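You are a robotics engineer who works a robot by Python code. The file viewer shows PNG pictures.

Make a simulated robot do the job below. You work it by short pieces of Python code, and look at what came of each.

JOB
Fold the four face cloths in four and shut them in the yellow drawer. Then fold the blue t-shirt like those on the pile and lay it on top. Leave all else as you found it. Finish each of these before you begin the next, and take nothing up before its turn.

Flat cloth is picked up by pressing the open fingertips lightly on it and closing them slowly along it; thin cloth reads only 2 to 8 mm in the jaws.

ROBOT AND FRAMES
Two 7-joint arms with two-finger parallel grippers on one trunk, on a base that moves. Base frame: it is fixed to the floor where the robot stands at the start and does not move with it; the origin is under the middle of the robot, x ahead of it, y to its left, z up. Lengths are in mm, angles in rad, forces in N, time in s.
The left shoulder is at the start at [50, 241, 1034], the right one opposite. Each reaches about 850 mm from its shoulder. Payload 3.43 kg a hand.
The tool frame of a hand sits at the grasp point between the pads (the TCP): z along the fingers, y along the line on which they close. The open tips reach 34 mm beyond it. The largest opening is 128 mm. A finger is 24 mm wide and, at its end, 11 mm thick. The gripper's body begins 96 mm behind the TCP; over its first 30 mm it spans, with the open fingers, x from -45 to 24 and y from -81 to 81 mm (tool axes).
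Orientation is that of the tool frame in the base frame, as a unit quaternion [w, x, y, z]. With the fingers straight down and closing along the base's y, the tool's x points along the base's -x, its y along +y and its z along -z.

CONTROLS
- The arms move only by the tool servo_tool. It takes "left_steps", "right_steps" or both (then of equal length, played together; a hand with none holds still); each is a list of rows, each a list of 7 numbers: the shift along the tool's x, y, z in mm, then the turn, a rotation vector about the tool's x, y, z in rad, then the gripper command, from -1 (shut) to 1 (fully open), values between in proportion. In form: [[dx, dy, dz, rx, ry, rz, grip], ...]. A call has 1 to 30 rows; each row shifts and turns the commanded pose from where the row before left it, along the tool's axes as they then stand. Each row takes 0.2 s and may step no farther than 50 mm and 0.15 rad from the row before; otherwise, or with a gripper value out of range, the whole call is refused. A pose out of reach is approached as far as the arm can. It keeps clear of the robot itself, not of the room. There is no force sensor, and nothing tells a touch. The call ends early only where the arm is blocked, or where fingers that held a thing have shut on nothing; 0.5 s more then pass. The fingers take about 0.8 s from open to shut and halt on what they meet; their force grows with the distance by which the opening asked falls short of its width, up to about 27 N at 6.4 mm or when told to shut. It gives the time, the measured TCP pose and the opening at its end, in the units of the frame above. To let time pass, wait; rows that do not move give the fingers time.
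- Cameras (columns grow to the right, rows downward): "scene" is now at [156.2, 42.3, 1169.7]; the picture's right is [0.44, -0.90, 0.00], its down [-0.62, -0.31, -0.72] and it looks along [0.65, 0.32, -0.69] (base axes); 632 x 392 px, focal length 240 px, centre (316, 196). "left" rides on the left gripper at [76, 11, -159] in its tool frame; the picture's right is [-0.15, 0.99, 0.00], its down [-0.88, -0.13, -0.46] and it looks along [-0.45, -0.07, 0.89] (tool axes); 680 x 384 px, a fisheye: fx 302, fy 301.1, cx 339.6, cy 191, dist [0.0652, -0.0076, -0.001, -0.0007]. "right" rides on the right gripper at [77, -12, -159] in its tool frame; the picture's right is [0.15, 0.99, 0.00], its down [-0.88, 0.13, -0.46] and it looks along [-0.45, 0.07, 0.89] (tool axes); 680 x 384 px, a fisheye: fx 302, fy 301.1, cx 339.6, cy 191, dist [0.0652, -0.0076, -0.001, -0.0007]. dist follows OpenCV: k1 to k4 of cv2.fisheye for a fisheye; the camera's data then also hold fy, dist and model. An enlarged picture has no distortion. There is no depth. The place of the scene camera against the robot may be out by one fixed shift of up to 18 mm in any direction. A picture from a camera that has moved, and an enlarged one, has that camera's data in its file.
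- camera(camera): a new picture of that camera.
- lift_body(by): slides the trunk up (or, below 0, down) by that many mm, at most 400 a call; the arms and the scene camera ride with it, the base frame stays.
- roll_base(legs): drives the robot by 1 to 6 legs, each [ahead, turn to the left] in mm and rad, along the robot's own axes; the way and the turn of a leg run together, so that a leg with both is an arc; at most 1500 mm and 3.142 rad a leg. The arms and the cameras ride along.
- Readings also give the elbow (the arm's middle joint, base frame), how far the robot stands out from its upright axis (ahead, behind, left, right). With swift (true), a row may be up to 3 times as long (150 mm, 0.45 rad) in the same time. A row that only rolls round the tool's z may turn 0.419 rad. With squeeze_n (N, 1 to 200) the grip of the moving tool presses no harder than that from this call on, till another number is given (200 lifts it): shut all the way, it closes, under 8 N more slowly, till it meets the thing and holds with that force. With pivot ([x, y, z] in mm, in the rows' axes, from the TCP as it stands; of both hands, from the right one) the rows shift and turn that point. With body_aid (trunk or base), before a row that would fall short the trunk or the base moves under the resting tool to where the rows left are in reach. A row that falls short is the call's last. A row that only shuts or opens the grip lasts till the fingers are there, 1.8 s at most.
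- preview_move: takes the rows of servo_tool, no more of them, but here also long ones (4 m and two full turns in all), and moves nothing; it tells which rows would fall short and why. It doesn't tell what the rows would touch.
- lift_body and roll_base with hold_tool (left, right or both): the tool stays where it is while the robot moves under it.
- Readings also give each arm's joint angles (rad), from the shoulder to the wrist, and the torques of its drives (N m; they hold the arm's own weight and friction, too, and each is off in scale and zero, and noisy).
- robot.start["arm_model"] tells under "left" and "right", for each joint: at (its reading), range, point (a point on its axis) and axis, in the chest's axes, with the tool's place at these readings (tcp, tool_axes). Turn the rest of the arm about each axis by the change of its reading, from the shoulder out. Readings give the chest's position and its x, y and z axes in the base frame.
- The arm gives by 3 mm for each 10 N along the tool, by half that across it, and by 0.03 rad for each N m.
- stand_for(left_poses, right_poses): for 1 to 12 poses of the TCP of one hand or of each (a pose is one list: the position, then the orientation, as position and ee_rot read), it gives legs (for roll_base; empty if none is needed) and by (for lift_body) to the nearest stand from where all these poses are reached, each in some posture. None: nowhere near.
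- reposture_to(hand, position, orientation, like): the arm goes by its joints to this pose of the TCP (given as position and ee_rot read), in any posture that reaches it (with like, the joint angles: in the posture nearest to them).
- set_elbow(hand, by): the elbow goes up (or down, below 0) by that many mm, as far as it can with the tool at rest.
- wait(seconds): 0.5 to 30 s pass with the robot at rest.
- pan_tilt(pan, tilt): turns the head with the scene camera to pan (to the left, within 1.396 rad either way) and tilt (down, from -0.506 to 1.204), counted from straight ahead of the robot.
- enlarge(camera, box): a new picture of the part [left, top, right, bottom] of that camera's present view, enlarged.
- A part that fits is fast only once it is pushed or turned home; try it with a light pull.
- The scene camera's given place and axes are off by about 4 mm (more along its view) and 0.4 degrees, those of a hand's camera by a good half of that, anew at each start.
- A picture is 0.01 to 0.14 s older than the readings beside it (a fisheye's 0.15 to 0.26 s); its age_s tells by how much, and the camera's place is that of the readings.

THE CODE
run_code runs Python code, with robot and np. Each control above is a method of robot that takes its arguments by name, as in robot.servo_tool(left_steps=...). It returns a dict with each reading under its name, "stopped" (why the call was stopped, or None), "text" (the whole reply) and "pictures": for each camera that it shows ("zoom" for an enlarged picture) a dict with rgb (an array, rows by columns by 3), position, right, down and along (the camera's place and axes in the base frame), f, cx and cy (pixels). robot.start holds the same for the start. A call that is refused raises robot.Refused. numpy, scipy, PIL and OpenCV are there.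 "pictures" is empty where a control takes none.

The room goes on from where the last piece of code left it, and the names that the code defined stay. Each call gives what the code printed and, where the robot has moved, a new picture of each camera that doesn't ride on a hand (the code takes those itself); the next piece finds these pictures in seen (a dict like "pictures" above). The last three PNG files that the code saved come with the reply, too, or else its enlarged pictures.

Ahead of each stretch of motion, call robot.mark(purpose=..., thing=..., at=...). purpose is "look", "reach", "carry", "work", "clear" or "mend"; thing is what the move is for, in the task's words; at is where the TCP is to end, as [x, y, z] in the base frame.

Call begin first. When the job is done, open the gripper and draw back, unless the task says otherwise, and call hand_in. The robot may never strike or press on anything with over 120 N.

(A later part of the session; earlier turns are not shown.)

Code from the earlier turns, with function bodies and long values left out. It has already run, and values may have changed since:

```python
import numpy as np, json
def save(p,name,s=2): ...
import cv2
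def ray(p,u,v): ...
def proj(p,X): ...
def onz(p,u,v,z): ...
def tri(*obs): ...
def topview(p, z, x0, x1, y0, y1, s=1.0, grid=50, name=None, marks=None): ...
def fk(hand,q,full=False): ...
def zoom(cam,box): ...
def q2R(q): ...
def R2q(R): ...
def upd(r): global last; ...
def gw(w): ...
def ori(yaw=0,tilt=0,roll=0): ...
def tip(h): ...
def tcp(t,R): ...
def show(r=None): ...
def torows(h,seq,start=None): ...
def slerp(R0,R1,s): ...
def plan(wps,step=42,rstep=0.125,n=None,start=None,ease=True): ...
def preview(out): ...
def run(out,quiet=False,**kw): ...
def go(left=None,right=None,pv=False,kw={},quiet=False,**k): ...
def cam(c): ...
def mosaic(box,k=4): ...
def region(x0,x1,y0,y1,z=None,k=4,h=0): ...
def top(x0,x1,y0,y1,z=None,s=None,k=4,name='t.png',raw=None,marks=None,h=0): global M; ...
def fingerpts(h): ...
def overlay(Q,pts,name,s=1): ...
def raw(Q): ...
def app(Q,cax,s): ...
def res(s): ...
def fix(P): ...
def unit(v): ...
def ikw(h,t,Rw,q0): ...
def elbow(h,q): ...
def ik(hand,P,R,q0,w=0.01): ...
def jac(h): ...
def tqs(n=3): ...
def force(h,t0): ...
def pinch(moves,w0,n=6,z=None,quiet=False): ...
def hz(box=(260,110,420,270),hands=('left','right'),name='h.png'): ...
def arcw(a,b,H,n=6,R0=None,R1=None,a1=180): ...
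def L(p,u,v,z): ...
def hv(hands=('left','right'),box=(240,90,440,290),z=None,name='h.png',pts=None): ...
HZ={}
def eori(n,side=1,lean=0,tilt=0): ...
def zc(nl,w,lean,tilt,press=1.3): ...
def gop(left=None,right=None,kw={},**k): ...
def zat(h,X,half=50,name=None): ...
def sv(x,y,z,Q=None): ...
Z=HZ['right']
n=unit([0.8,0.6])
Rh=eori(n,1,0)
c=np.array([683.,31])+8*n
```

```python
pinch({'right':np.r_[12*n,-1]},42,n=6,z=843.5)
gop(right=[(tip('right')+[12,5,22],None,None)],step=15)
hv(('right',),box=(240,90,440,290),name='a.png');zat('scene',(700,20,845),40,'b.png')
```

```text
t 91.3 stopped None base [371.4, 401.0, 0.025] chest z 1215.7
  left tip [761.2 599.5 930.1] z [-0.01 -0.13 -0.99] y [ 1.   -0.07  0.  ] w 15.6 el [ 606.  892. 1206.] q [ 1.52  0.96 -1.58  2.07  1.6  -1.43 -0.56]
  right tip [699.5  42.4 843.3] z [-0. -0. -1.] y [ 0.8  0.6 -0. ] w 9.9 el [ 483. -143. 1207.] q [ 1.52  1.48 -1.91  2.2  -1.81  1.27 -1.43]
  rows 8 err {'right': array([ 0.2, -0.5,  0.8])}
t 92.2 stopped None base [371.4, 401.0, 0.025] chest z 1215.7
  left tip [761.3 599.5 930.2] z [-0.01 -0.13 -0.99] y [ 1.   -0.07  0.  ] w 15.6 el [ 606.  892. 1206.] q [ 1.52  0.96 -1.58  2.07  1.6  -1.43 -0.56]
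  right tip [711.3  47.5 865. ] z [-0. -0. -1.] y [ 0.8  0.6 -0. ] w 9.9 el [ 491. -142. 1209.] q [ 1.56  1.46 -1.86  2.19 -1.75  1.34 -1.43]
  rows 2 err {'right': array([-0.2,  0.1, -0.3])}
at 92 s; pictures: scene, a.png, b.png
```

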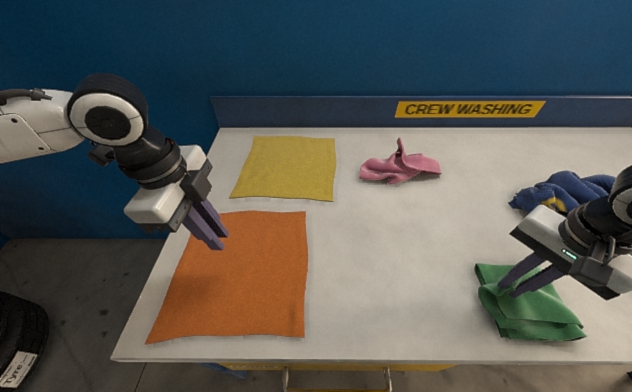

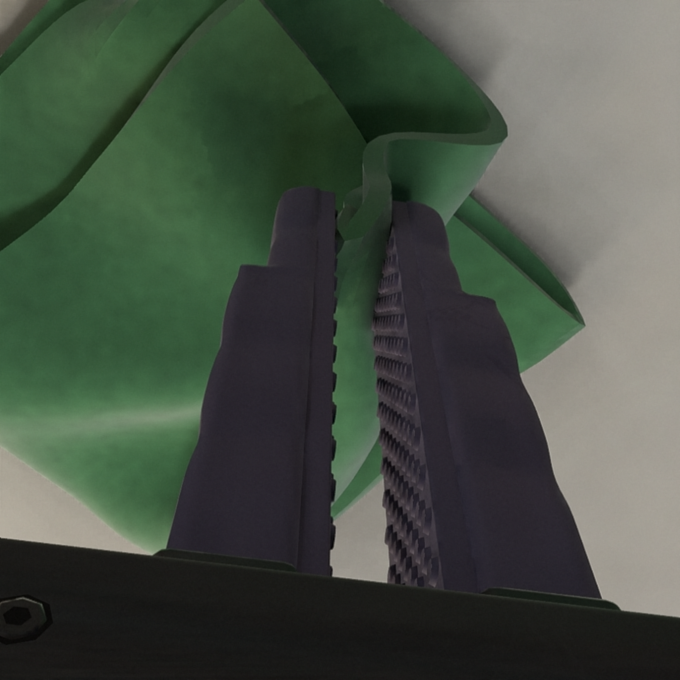

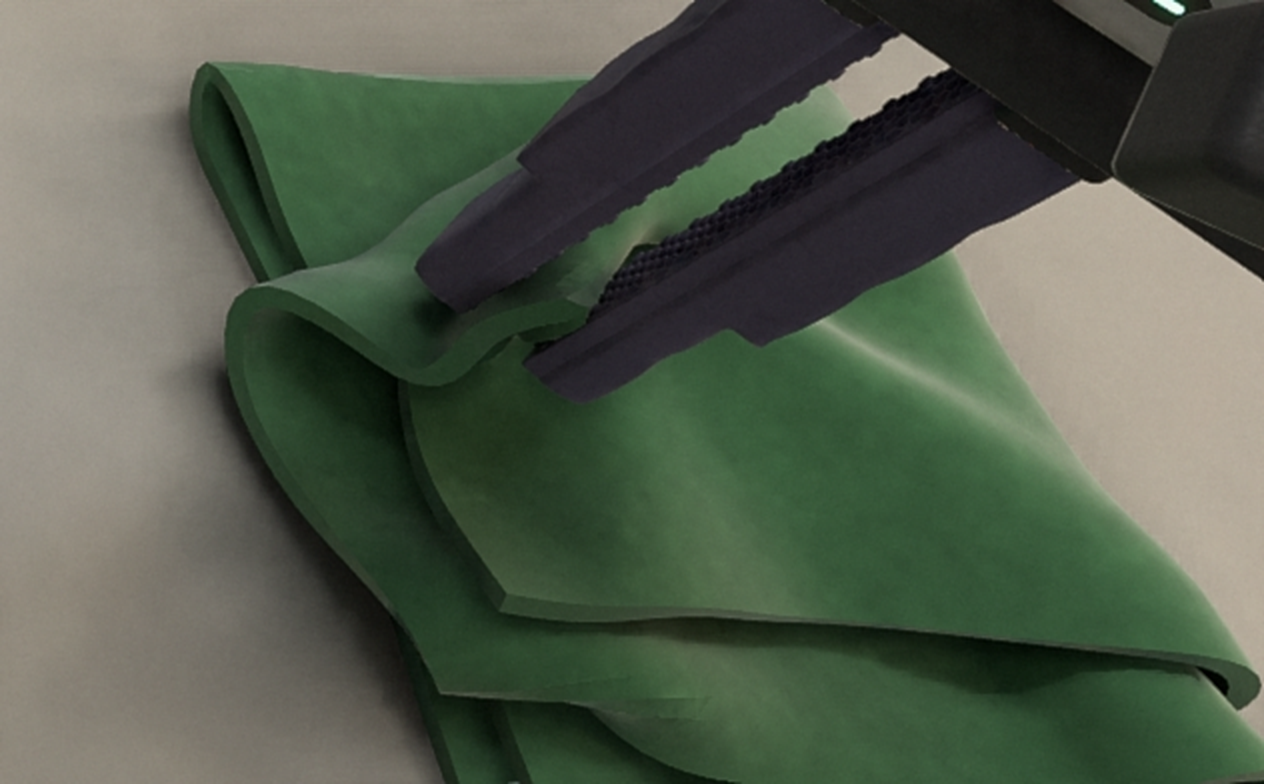

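```python
Rh2=eori([1,0.08],1,-12);print(Rh2[:,1],Rh2[:,2])
robot.mark(purpose="mend", thing="green face cloth", at=[765,50,882])
gop(right=[((735,49,868),slerp(Rh,Rh2,.6),None),((758,50,852),Rh2,None)],step=15)
hv(('right',),box=(200,40,480,320),name='a.png');zat('scene',(710,20,845),42,'b.png');top(570,850,-150,200,k=5,h=40,z=840)
```

```text
[ 0.97503247  0.0780026  -0.20791169] [-0.20724955 -0.01657996 -0.9781476 ]
t 93.9 stopped None base [371.4, 401.0, 0.025] chest z 1215.9
  left tip [761.3 599.5 930.2] z [-0.01 -0.13 -0.99] y [ 1.   -0.07  0.  ] w 15.6 el [ 606.  892. 1208.] q [ 1.53  0.96 -1.58  2.07  1.6  -1.43 -0.56]
  right tip [758.5  50.4 851.9] z [-0.21 -0.02 -0.98] y [ 0.97  0.08 -0.21] w 9.0 el [ 583. -108. 1214.] q [ 1.61  1.14 -1.94  1.79 -1.51  1.42 -1.  ]
  rows 6 err {'right': array([ 0.7,  0.3, -0.2])}
at 94 s; pictures: scene, a.png, b.png, t.png
```

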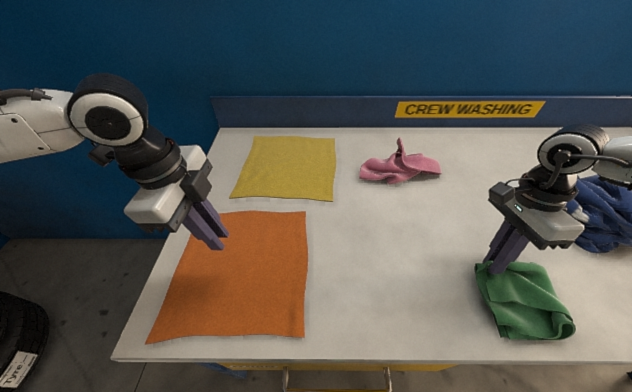

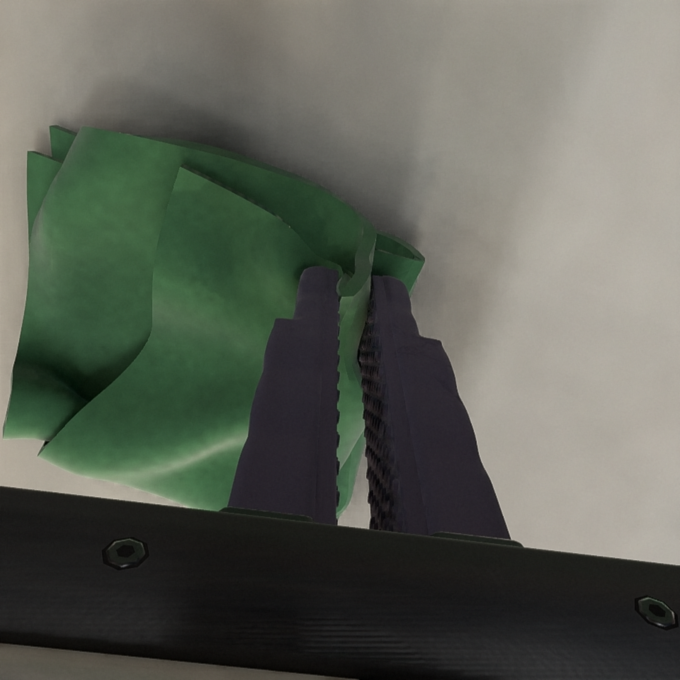

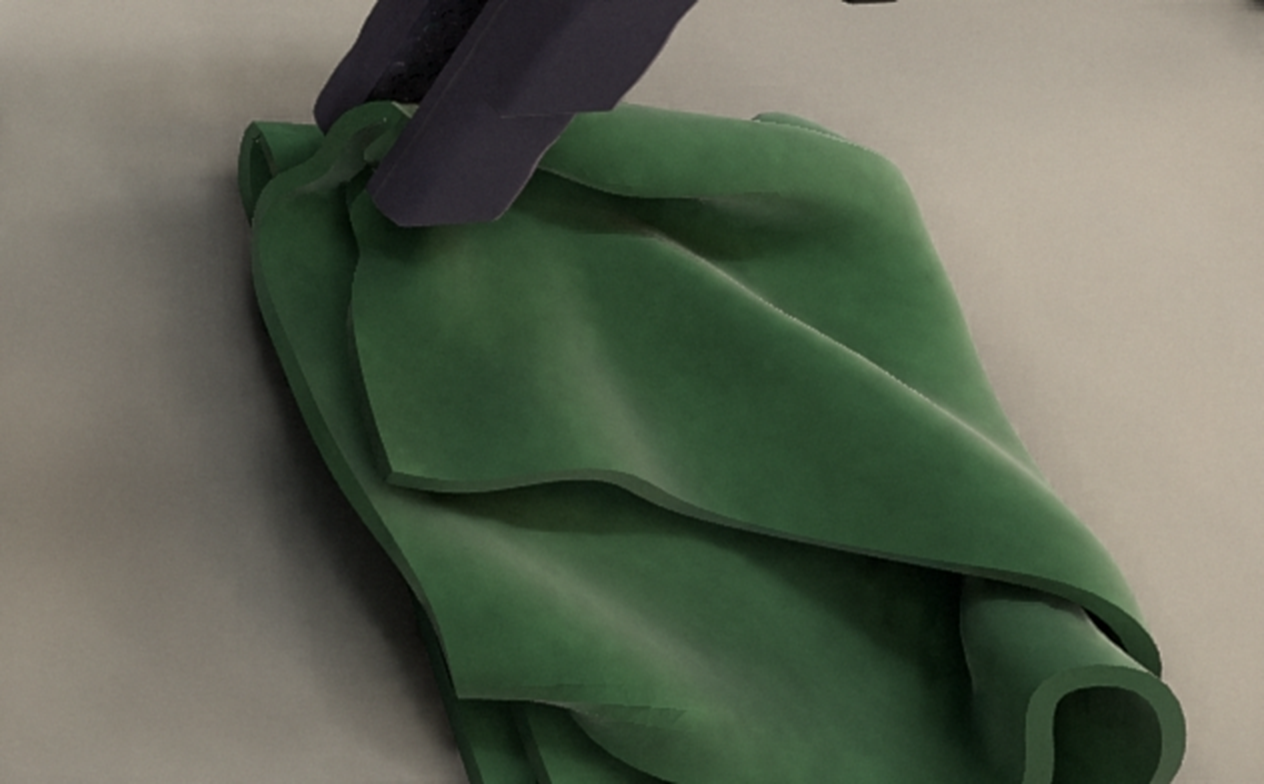

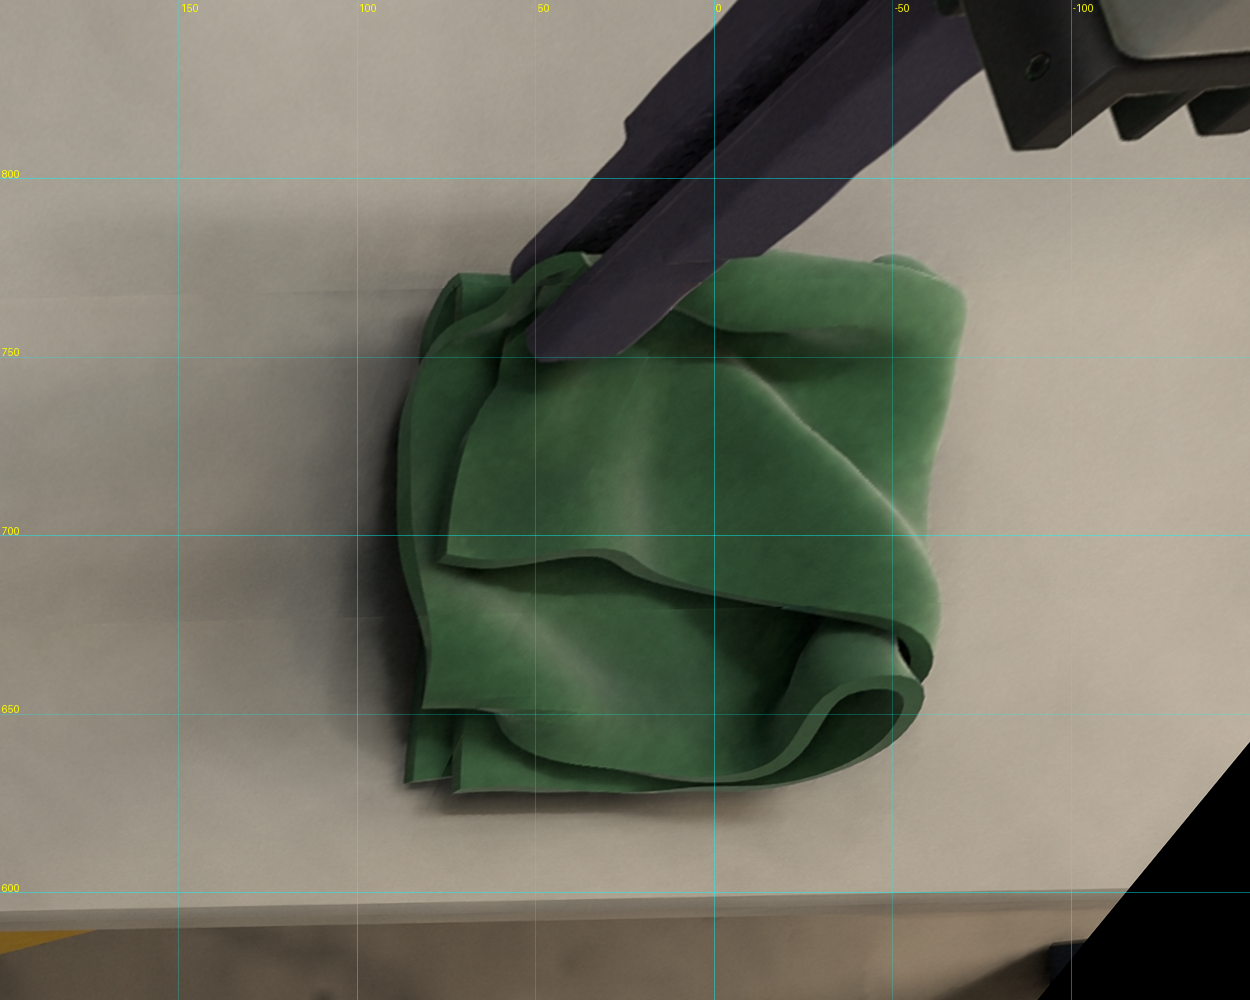

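```python
robot.mark(purpose="mend", thing="green face cloth", at=[700,60,915])
gop(right=[((764,50,849),None,None)],n=1,kw=dict(quiet=True))
gop(right=[((768,50,849),None,24)],n=3,kw=dict(quiet=True))
Rh3=eori([1,0],1,3)
gop(right=[((775,50,880),None,None),((740,55,892),Rh3,32),((700,58,885),None,None)],step=22)
hv(('right',),box=(200,40,480,320),name='a.png',z=840);zat('scene',(710,20,845),42,'b.png');top(570,850,-150,200,k=5,h=40,z=840)
```

```text
t 97.9 stopped None base [371.5, 401.0, 0.025] chest z 1215.9
  left tip [761.3 599.6 930.1] z [-0.01 -0.13 -0.99] y [ 1.   -0.07  0.  ] w 15.6 el [ 606.  892. 1208.] q [ 1.53  0.96 -1.58  2.07  1.6  -1.43 -0.56]
  right tip [699.9  58.1 884.9] z [ 0.06  0.   -1.  ] y [1.   0.   0.06] w 33.0 el [ 471. -145. 1212.] q [ 1.65  1.53 -1.89  2.31 -1.78  1.35 -0.74]
  rows 7 err {'right': array([-0.2,  0.1, -0.2])}
at 98 s; pictures: scene, a.png, b.png, t.png
```

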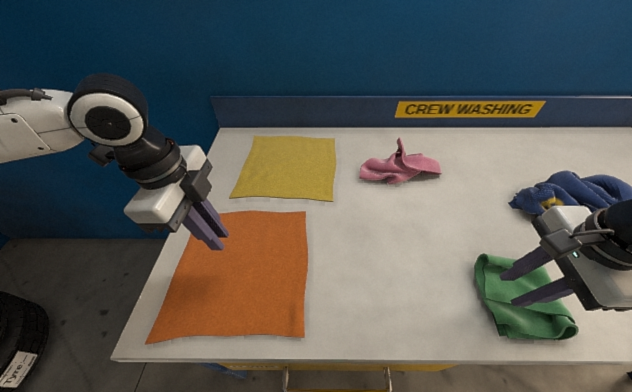

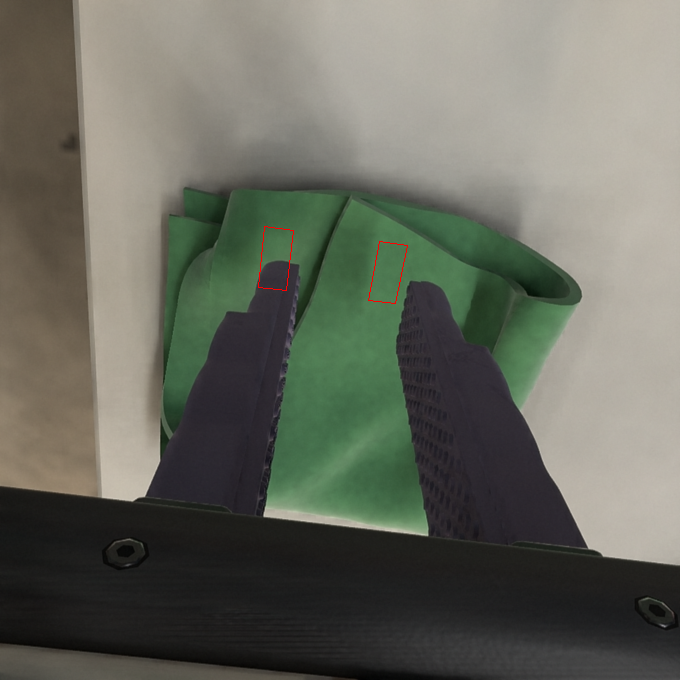

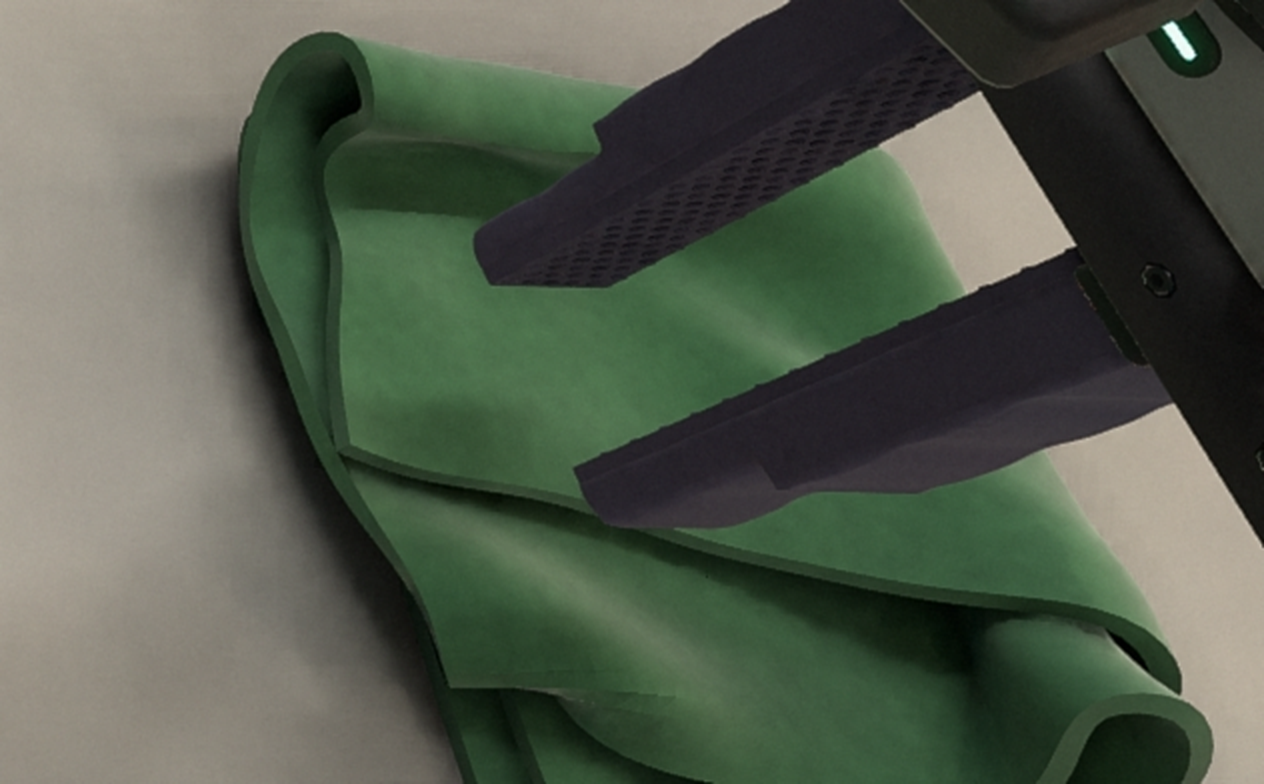

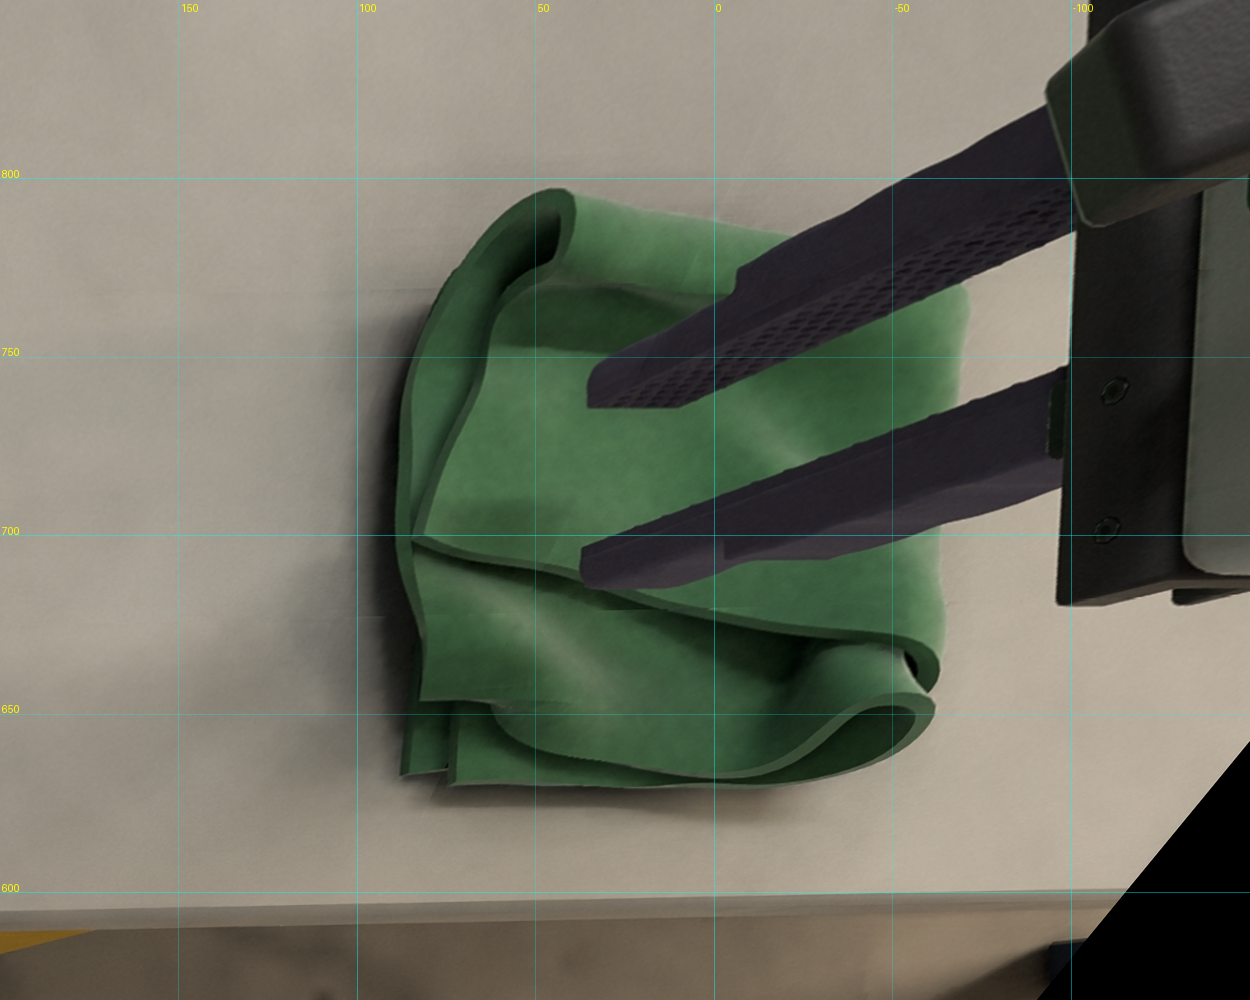

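```python
Z=HZ['right'];print('corner',tri((Z,351,198),sv(699,85,840)),[onz(Z,u,v,838).round() for u,v in((320,270),(310,315))])
c=np.array([702.,55])
gop(right=[((*c,833.8),Rh3,32)],step=18)
hv(('right',),box=(260,110,420,270),name='a.png')
pinch({'right':np.array([2.,0,0])},32,n=5,z=833.8)
gop(right=[(tip('right')+[-12,0,18],None,None)],step=15)
hv(('right',),box=(200,40,480,320),name='b.png');zat('scene',(710,20,845),42,'c.png')
```

```text
corner (array([701.8,  83.4, 836.4]), [1.8, 1.8]) [array([696.,  55., 838.]), array([694.,  36., 838.])]
t 99.4 stopped None base [371.4, 401.0, 0.025] chest z 1215.9
  left tip [761.2 599.6 930.1] z [-0.01 -0.13 -0.99] y [ 1.   -0.07  0.  ] w 15.6 el [ 606.  892. 1208.] q [ 1.53  0.96 -1.58  2.07  1.6  -1.43 -0.56]
  right tip [702.2  54.7 834.6] z [ 0.05 -0.   -1.  ] y [ 1.   -0.    0.05] w 31.2 el [ 486. -143. 1206.] q [ 1.53  1.47 -1.96  2.24 -1.89  1.21 -0.71]
  rows 4 err {'right': array([ 0.3, -0.2,  0.8])}
t 102.7 stopped None base [371.4, 401.0, 0.025] chest z 1215.9
  left tip [761.  599.9 930.1] z [-0.01 -0.13 -0.99] y [ 1.   -0.07  0.  ] w 15.6 el [ 606.  892. 1208.] q [ 1.53  0.96 -1.58  2.07  1.6  -1.43 -0.56]
  right tip [704.4  55.5 834. ] z [ 0.05  0.   -1.  ] y [ 1.   -0.    0.05] w 3.2 el [ 489. -142. 1206.] q [ 1.53  1.47 -1.96  2.23 -1.88  1.21 -0.72]
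  rows 7 err {'right': array([0.3, 0.6, 0.2])}
t 103.7 stopped None base [371.4, 401.0, 0.025] chest z 1215.8
  left tip [761.1 599.7 930.2] z [-0.01 -0.13 -0.99] y [ 1.   -0.07  0.  ] w 15.6 el [ 606.  892. 1208.] q [ 1.53  0.96 -1.58  2.07  1.6  -1.43 -0.56]
  right tip [691.8  54.9 851. ] z [ 0.05  0.   -1.  ] y [ 1.   -0.    0.05] w 2.9 el [ 472.  -144.9 1208. ] q [ 1.55  1.52 -1.92  2.29 -1.86  1.26 -0.73]
  rows 2 err {'right': array([-0.5, -0.6, -1. ])}
at 104 s; pictures: scene, a.png, b.png, c.png
```

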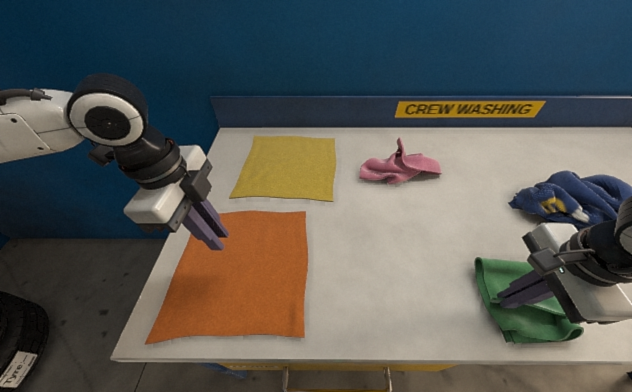

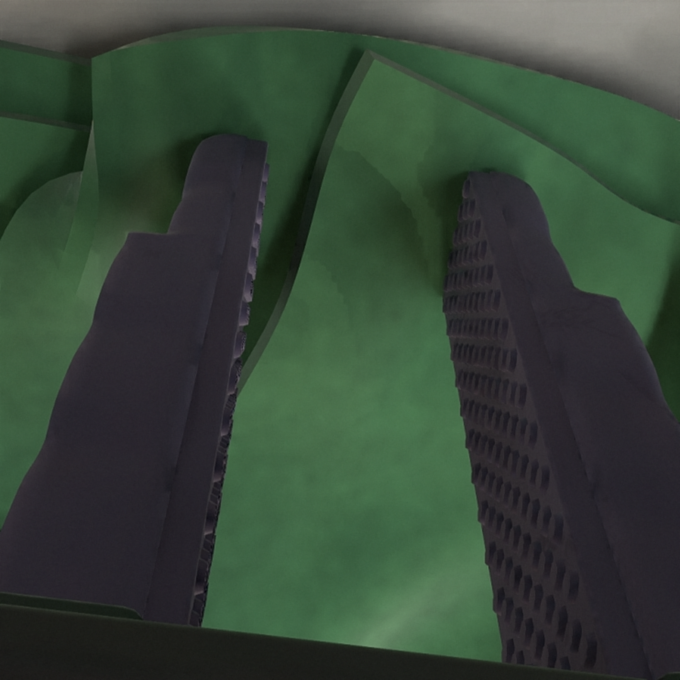

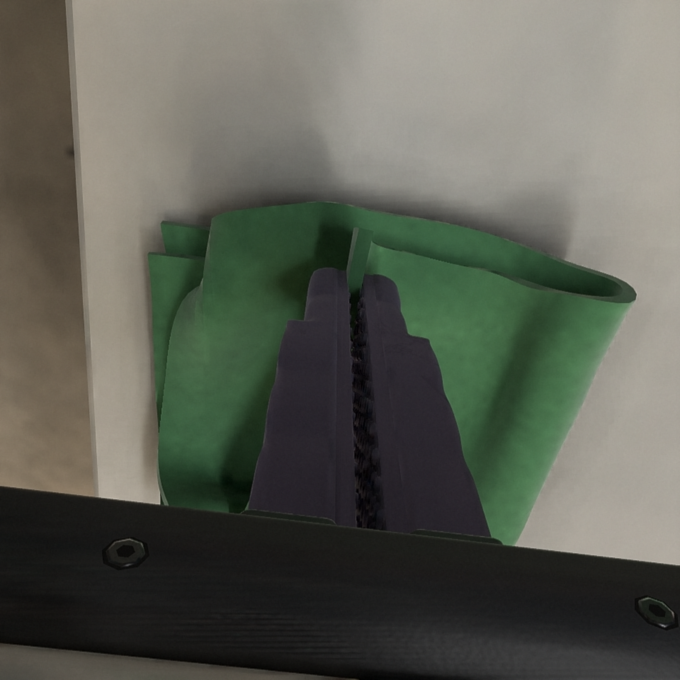

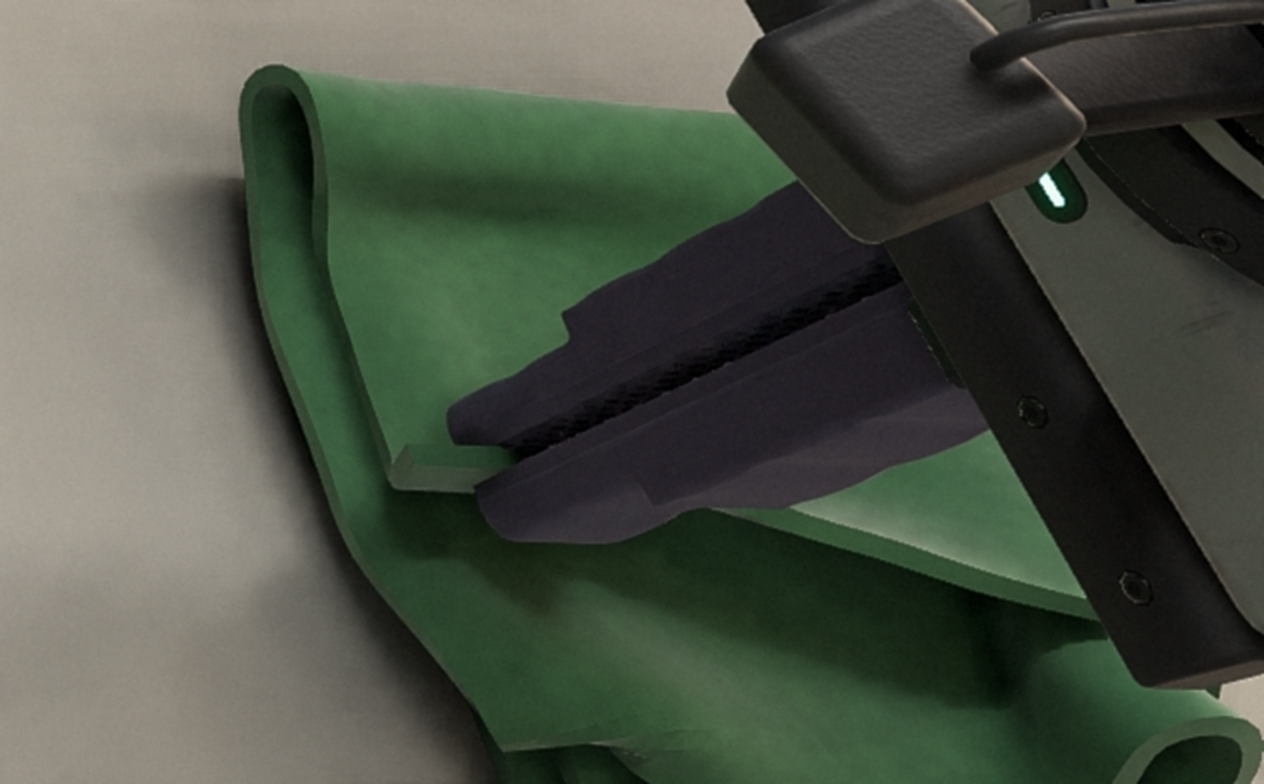

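```python
def chain(*parts):
    """parts: (wps dict, plan kwargs); played as one run"""
    out=None;st=None
    for w,k in parts:
        o=plan(w,start=st,**k)
        st={h:(o[h][-1][0]+34*o[h][-1][1][:,2],o[h][-1][1],o[h][-1][2]) for h in o}
        out=o if out is None else {h:out[h]+o[h] for h in o}
    return out
def runp(out,**kw):
    t=preview(out)
    if 'short' in t: print('NOT RUN:',t);return None
    return run(out,**kw)
Rh4=eori([1,0],1,-3)
robot.mark(purpose="mend", thing="green face cloth", at=[644,56,875])
out=chain(({'right':[((665,56,850),None,None),((645,56,841),Rh4,None)]},dict(step=18)),
 ({'right':[((638,56,840),None,16)]},dict(n=3,ease=False)),
 ({'right':[((622,56,839),None,None),((625,60,865),None,None),((700,90,930),None,None),((790,130,950),None,None)]},dict(step=28)))
if runp(out): zat('scene',(710,20,845),45,'b.png');top(570,850,-150,200,k=5,h=40,z=836)
```

```text
t 107.7 stopped None base [371.4, 401.0, 0.025] chest z 1215.8
  left tip [761.1 599.6 930.3] z [-0.01 -0.13 -0.99] y [ 1.   -0.07  0.  ] w 15.6 el [ 606.  892. 1206.] q [ 1.52  0.96 -1.57  2.07  1.6  -1.43 -0.56]
  right tip [789.5 130.6 950.1] z [-0.05  0.   -1.  ] y [ 1.   -0.   -0.05] w 15.6 el [ 603.  -94. 1245.] q [ 1.77  1.06 -1.8   1.96 -1.46  1.51 -0.66]
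  rows 18 err {'right': array([-0.7,  0.6,  0.1])}
at 108 s; pictures: scene, b.png, t.png
```

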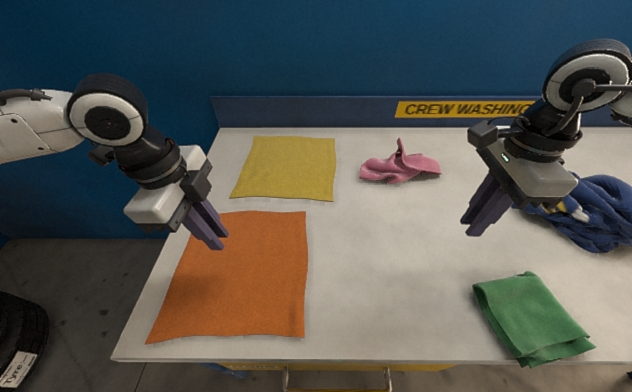

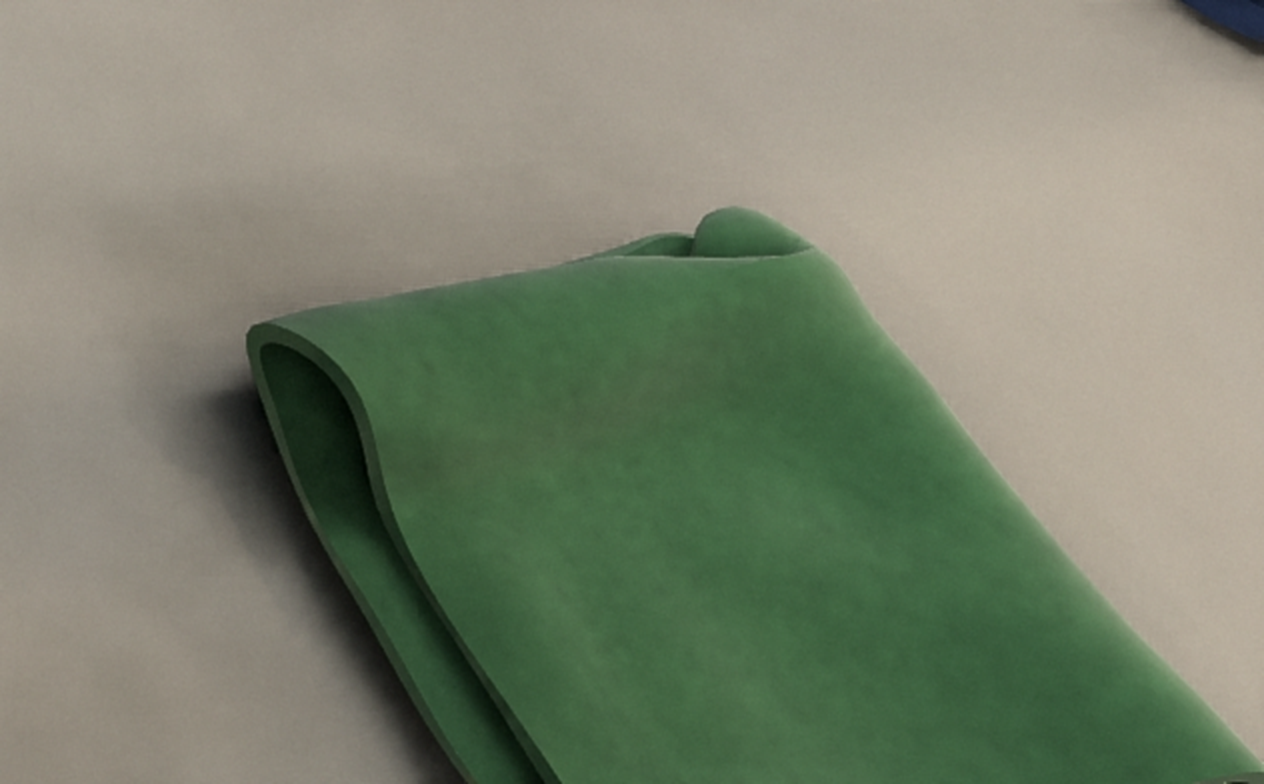

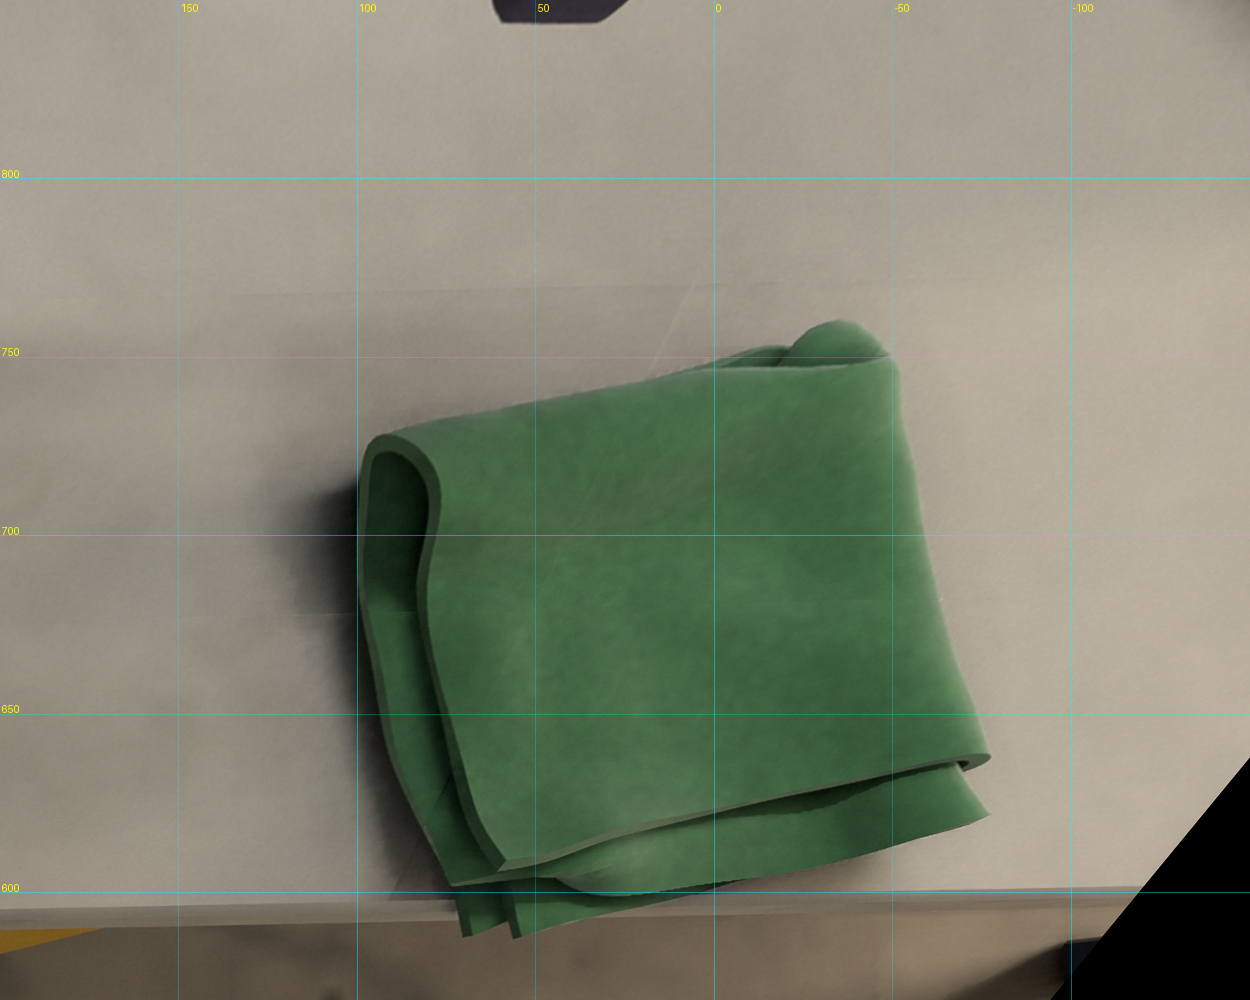

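```python
oNL,oNR,oFR,oFL=map(np.array,[(606,724.),(625,437.),(917,450.),(899,739.)])
ex=unit(oFL-oNL+oFR-oNR);ey=np.array([-ex[1],ex[0]]);ex3=np.r_[ex,0];ey3=np.r_[ey,0]
EL=np.array([902.,715]);ER=np.array([915.,474])
RL=eori(-ex,-1,4,8);RR=eori(-ex,-1,4,-12);print(RL[:,2],RR[:,2])
cL=EL-12*ex;cR=ER-12*ex
robot.mark(purpose="reach", thing="orange face cloth", at=[*cL,860])
gop(left=[((*cL,885),RL,32),((*cL,843),None,None)],right=[((*cR,885),RR,32),((*cR,843),None,None)])
hv(z=826,box=(220,70,460,310))
```

```text
[-0.06234496 -0.14231646 -0.98785583] [-0.07809405  0.20441187 -0.97576488]
t 111.2 stopped None base [371.4, 401.0, 0.025] chest z 1216.4
  left tip [891.1 714.1 843.1] z [-0.06 -0.14 -0.99] y [ 1.    0.05 -0.06] w 31.6 el [ 634.  863. 1174.] q [ 1.38  0.82 -1.62  1.29  1.66 -1.35 -1.1 ]
  right tip [901.6 473.1 841.4] z [-0.08  0.2  -0.98] y [ 1.    0.05 -0.07] w 31.6 el [ 736.  193. 1169.] q [ 1.43 -0.01 -1.74  0.9  -1.39  1.24 -0.72]
  rows 13 err {'left': array([ 0.9, -0.3,  0.1]), 'right': array([-1.4, -0.2, -1.6])}
at 111 s; pictures: scene, h.png
```

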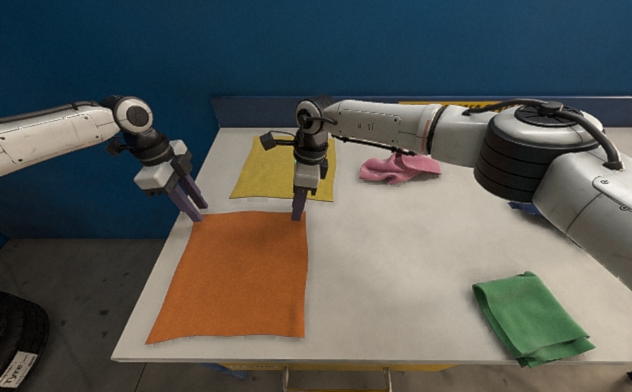

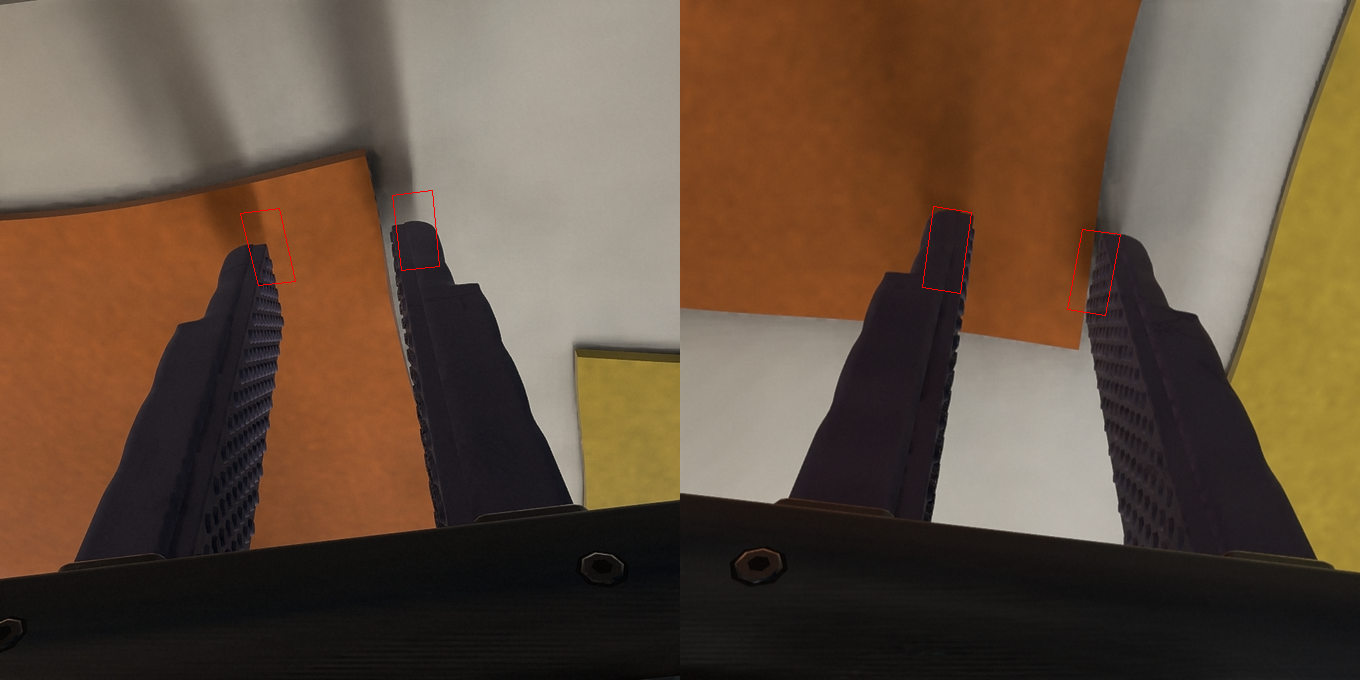

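```python
cL=tip('left')[:2]-0.5*ex;cR=tip('right')[:2]+8*ex
gop(left=[((*cL,823.8),RL,32)],right=[((*cR,824.6),RR,32)],step=10)
robot.mark(purpose="work", thing="orange face cloth", at=[*cL,880])
hv(box=(260,110,420,270),name='a.png')
out={}
pinch({'left':11*ex3,'right':11*ex3},32,n=5)
hv(box=(260,110,420,270),name='b.png')
```

```text
t 112.3 stopped None base [371.4, 401.0, 0.025] chest z 1216.5
  left tip [891.1 713.8 824.2] z [-0.07 -0.14 -0.99] y [ 1.    0.05 -0.07] w 31.6 el [ 637.  858. 1165.] q [ 1.35  0.8  -1.62  1.24  1.65 -1.33 -1.12]
  right tip [909.6 473.5 825.3] z [-0.08  0.21 -0.97] y [ 1.    0.05 -0.07] w 31.7 el [ 733.  202. 1158.] q [ 1.39 -0.04 -1.73  0.81 -1.39  1.23 -0.78]
  rows 3 err {'left': array([ 0.6, -0.2,  0.4]), 'right': array([ 0. , -0.2,  0.6])}
t 119.0 stopped None base [371.4, 401.0, 0.025] chest z 1216.4
  left tip [901.6 714.5 825.3] z [-0.07 -0.14 -0.99] y [ 1.    0.05 -0.07] w 5.7 el [ 644.  850. 1164.] q [ 1.35  0.76 -1.61  1.18  1.65 -1.34 -1.15]
  right tip [920.  474.5 826.4] z [-0.08  0.21 -0.97] y [ 1.    0.05 -0.07] w 6.1 el [ 730.  217. 1157.] q [ 1.39 -0.08 -1.72  0.7  -1.37  1.25 -0.84]
  rows 7 err {'left': array([-0.5,  0.1,  1.1]), 'right': array([-0.5,  0.5,  1.1])}
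at 119 s; pictures: scene, a.png, b.png
```

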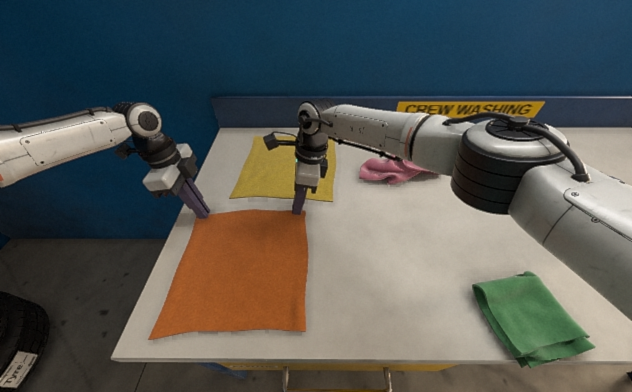

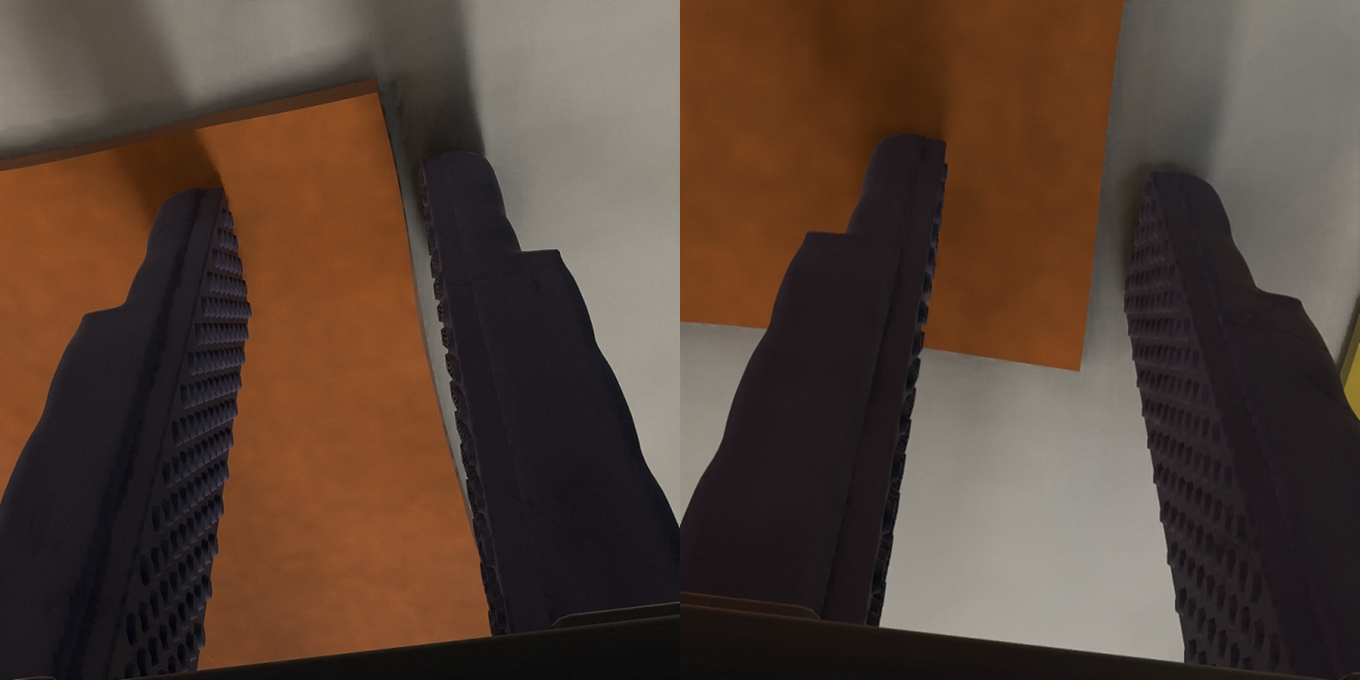

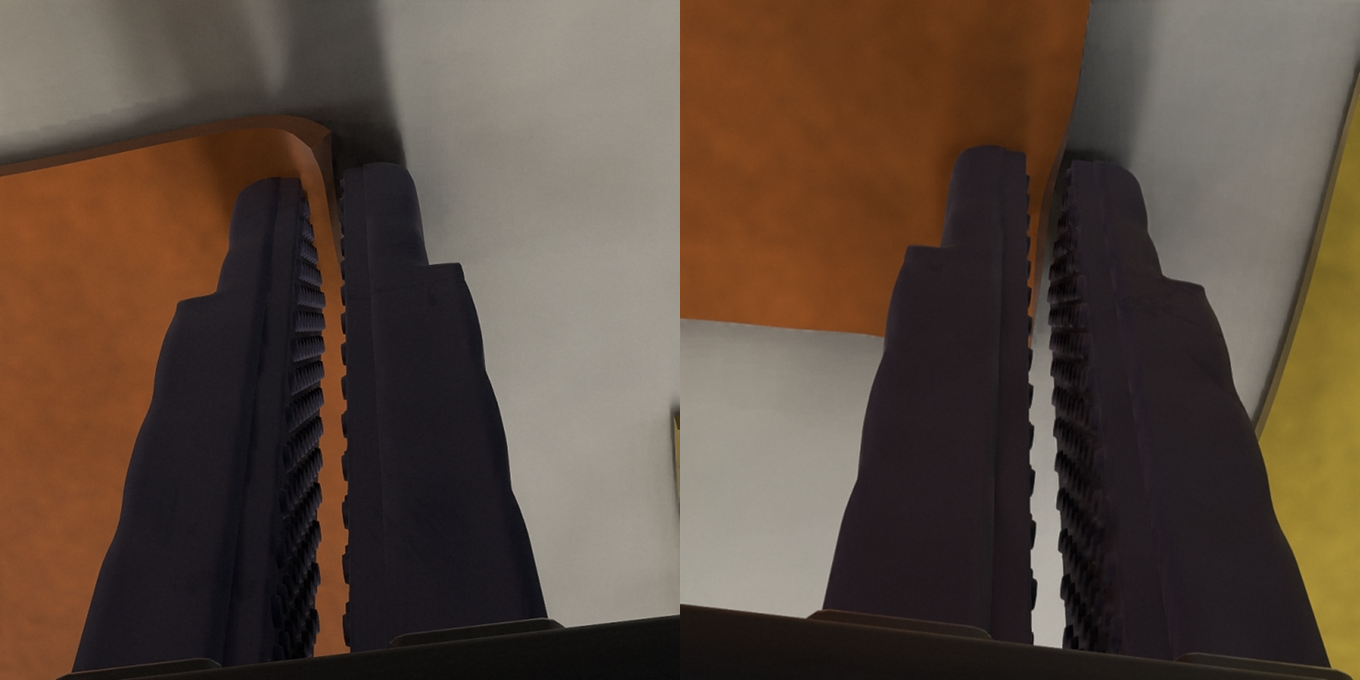

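```python
def colmask(im,col):
    hsv=cv2.cvtColor(np.array(im),cv2.COLOR_RGB2HSV);h,s,v=hsv[...,0].astype(int),hsv[...,1],hsv[...,2]
    rg={'orange':(4,18),'green':(45,85),'yellow':(19,34),'pink':(160,185),'blue':(100,125)}[col]
    m=(((h>=rg[0])&(h<=rg[1]))|((h+180>=rg[0])&(h+180<=rg[1])))&(s>(75 if col in('green','pink','blue') else 110))&(v>25)
    return cv2.morphologyEx(m.astype(np.uint8),cv2.MORPH_OPEN,np.ones((3,3),np.uint8))
def corners(col,x0,x1,y0,y1,z=826,ang=0,Q=None):
    im=topview(Q or M,z,x0,x1,y0,y1,2,grid=0);m=colmask(im,col)
    n,lab,st,_=cv2.connectedComponentsWithStats(m);m=lab==1+np.argmax(st[1:,4])
    v,u=np.nonzero(m);P=np.stack([x1-(v+.5)/2,y1-(u+.5)/2],1);o={}
    a=np.radians(ang);e1=np.array([np.cos(a),np.sin(a)]);e2=np.array([-e1[1],e1[0]])
    for k,d in(('NL',-e1+e2),('NR',-e1-e2),('FR',e1-e2),('FL',e1+e2)): o[k]=P[np.argmax(P@d)]
    return o
top(570,960,400,790,k=4);C=corners('orange',598,960,400,790);print(C)
oNL,oNR=C['NL'],C['NR']
bL=L(oNL,17,-24,836);bR=L(oNR,13,23,836);print(bL,bR)
RL1=eori(-ex,-1,0,12);RR1=eori(-ex,-1,-3,-12)
robot.mark(purpose="work", thing="orange face cloth", at=[*bL[:2],870])
out=plan({'left':arcw(tip('left'),bL,100,6,RL,RL1),'right':arcw(tip('right'),bR,100,6,RR,RR1)},step=30)
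if runp(out): hv(box=(200,40,480,320),name='b.png')
```

```text
{'NL': array([614.25, 723.75]), 'NR': array([635.75, 433.75]), 'FR': array([921.25, 452.75]), 'FL': array([895.75, 735.75])}
[632.37796524 700.59018833 836.        ] [647.63553885 457.34521066 836.        ]
t 122.3 stopped None base [371.4, 401.0, 0.025] chest z 1217.3
  left tip [631.5 700.2 835.5] z [ 0.01 -0.2  -0.98] y [ 1.    0.05 -0.  ] w 2.6 el [ 431.  955. 1206.] q [ 1.2   1.56 -1.7   2.37  1.34 -1.08 -0.72]
  right tip [648.1 457.7 835.3] z [ 0.04  0.21 -0.98] y [1.   0.05 0.05] w 2.6 el [ 739.  136. 1195.] q [ 1.52  0.18 -1.95  2.1  -1.96  1.09  0.43]
  rows 14 err {'left': array([-0.8, -0.6, -0.5]), 'right': array([ 0.5,  0.5, -0.7])}
at 122 s; pictures: scene, t.png, b.png
```

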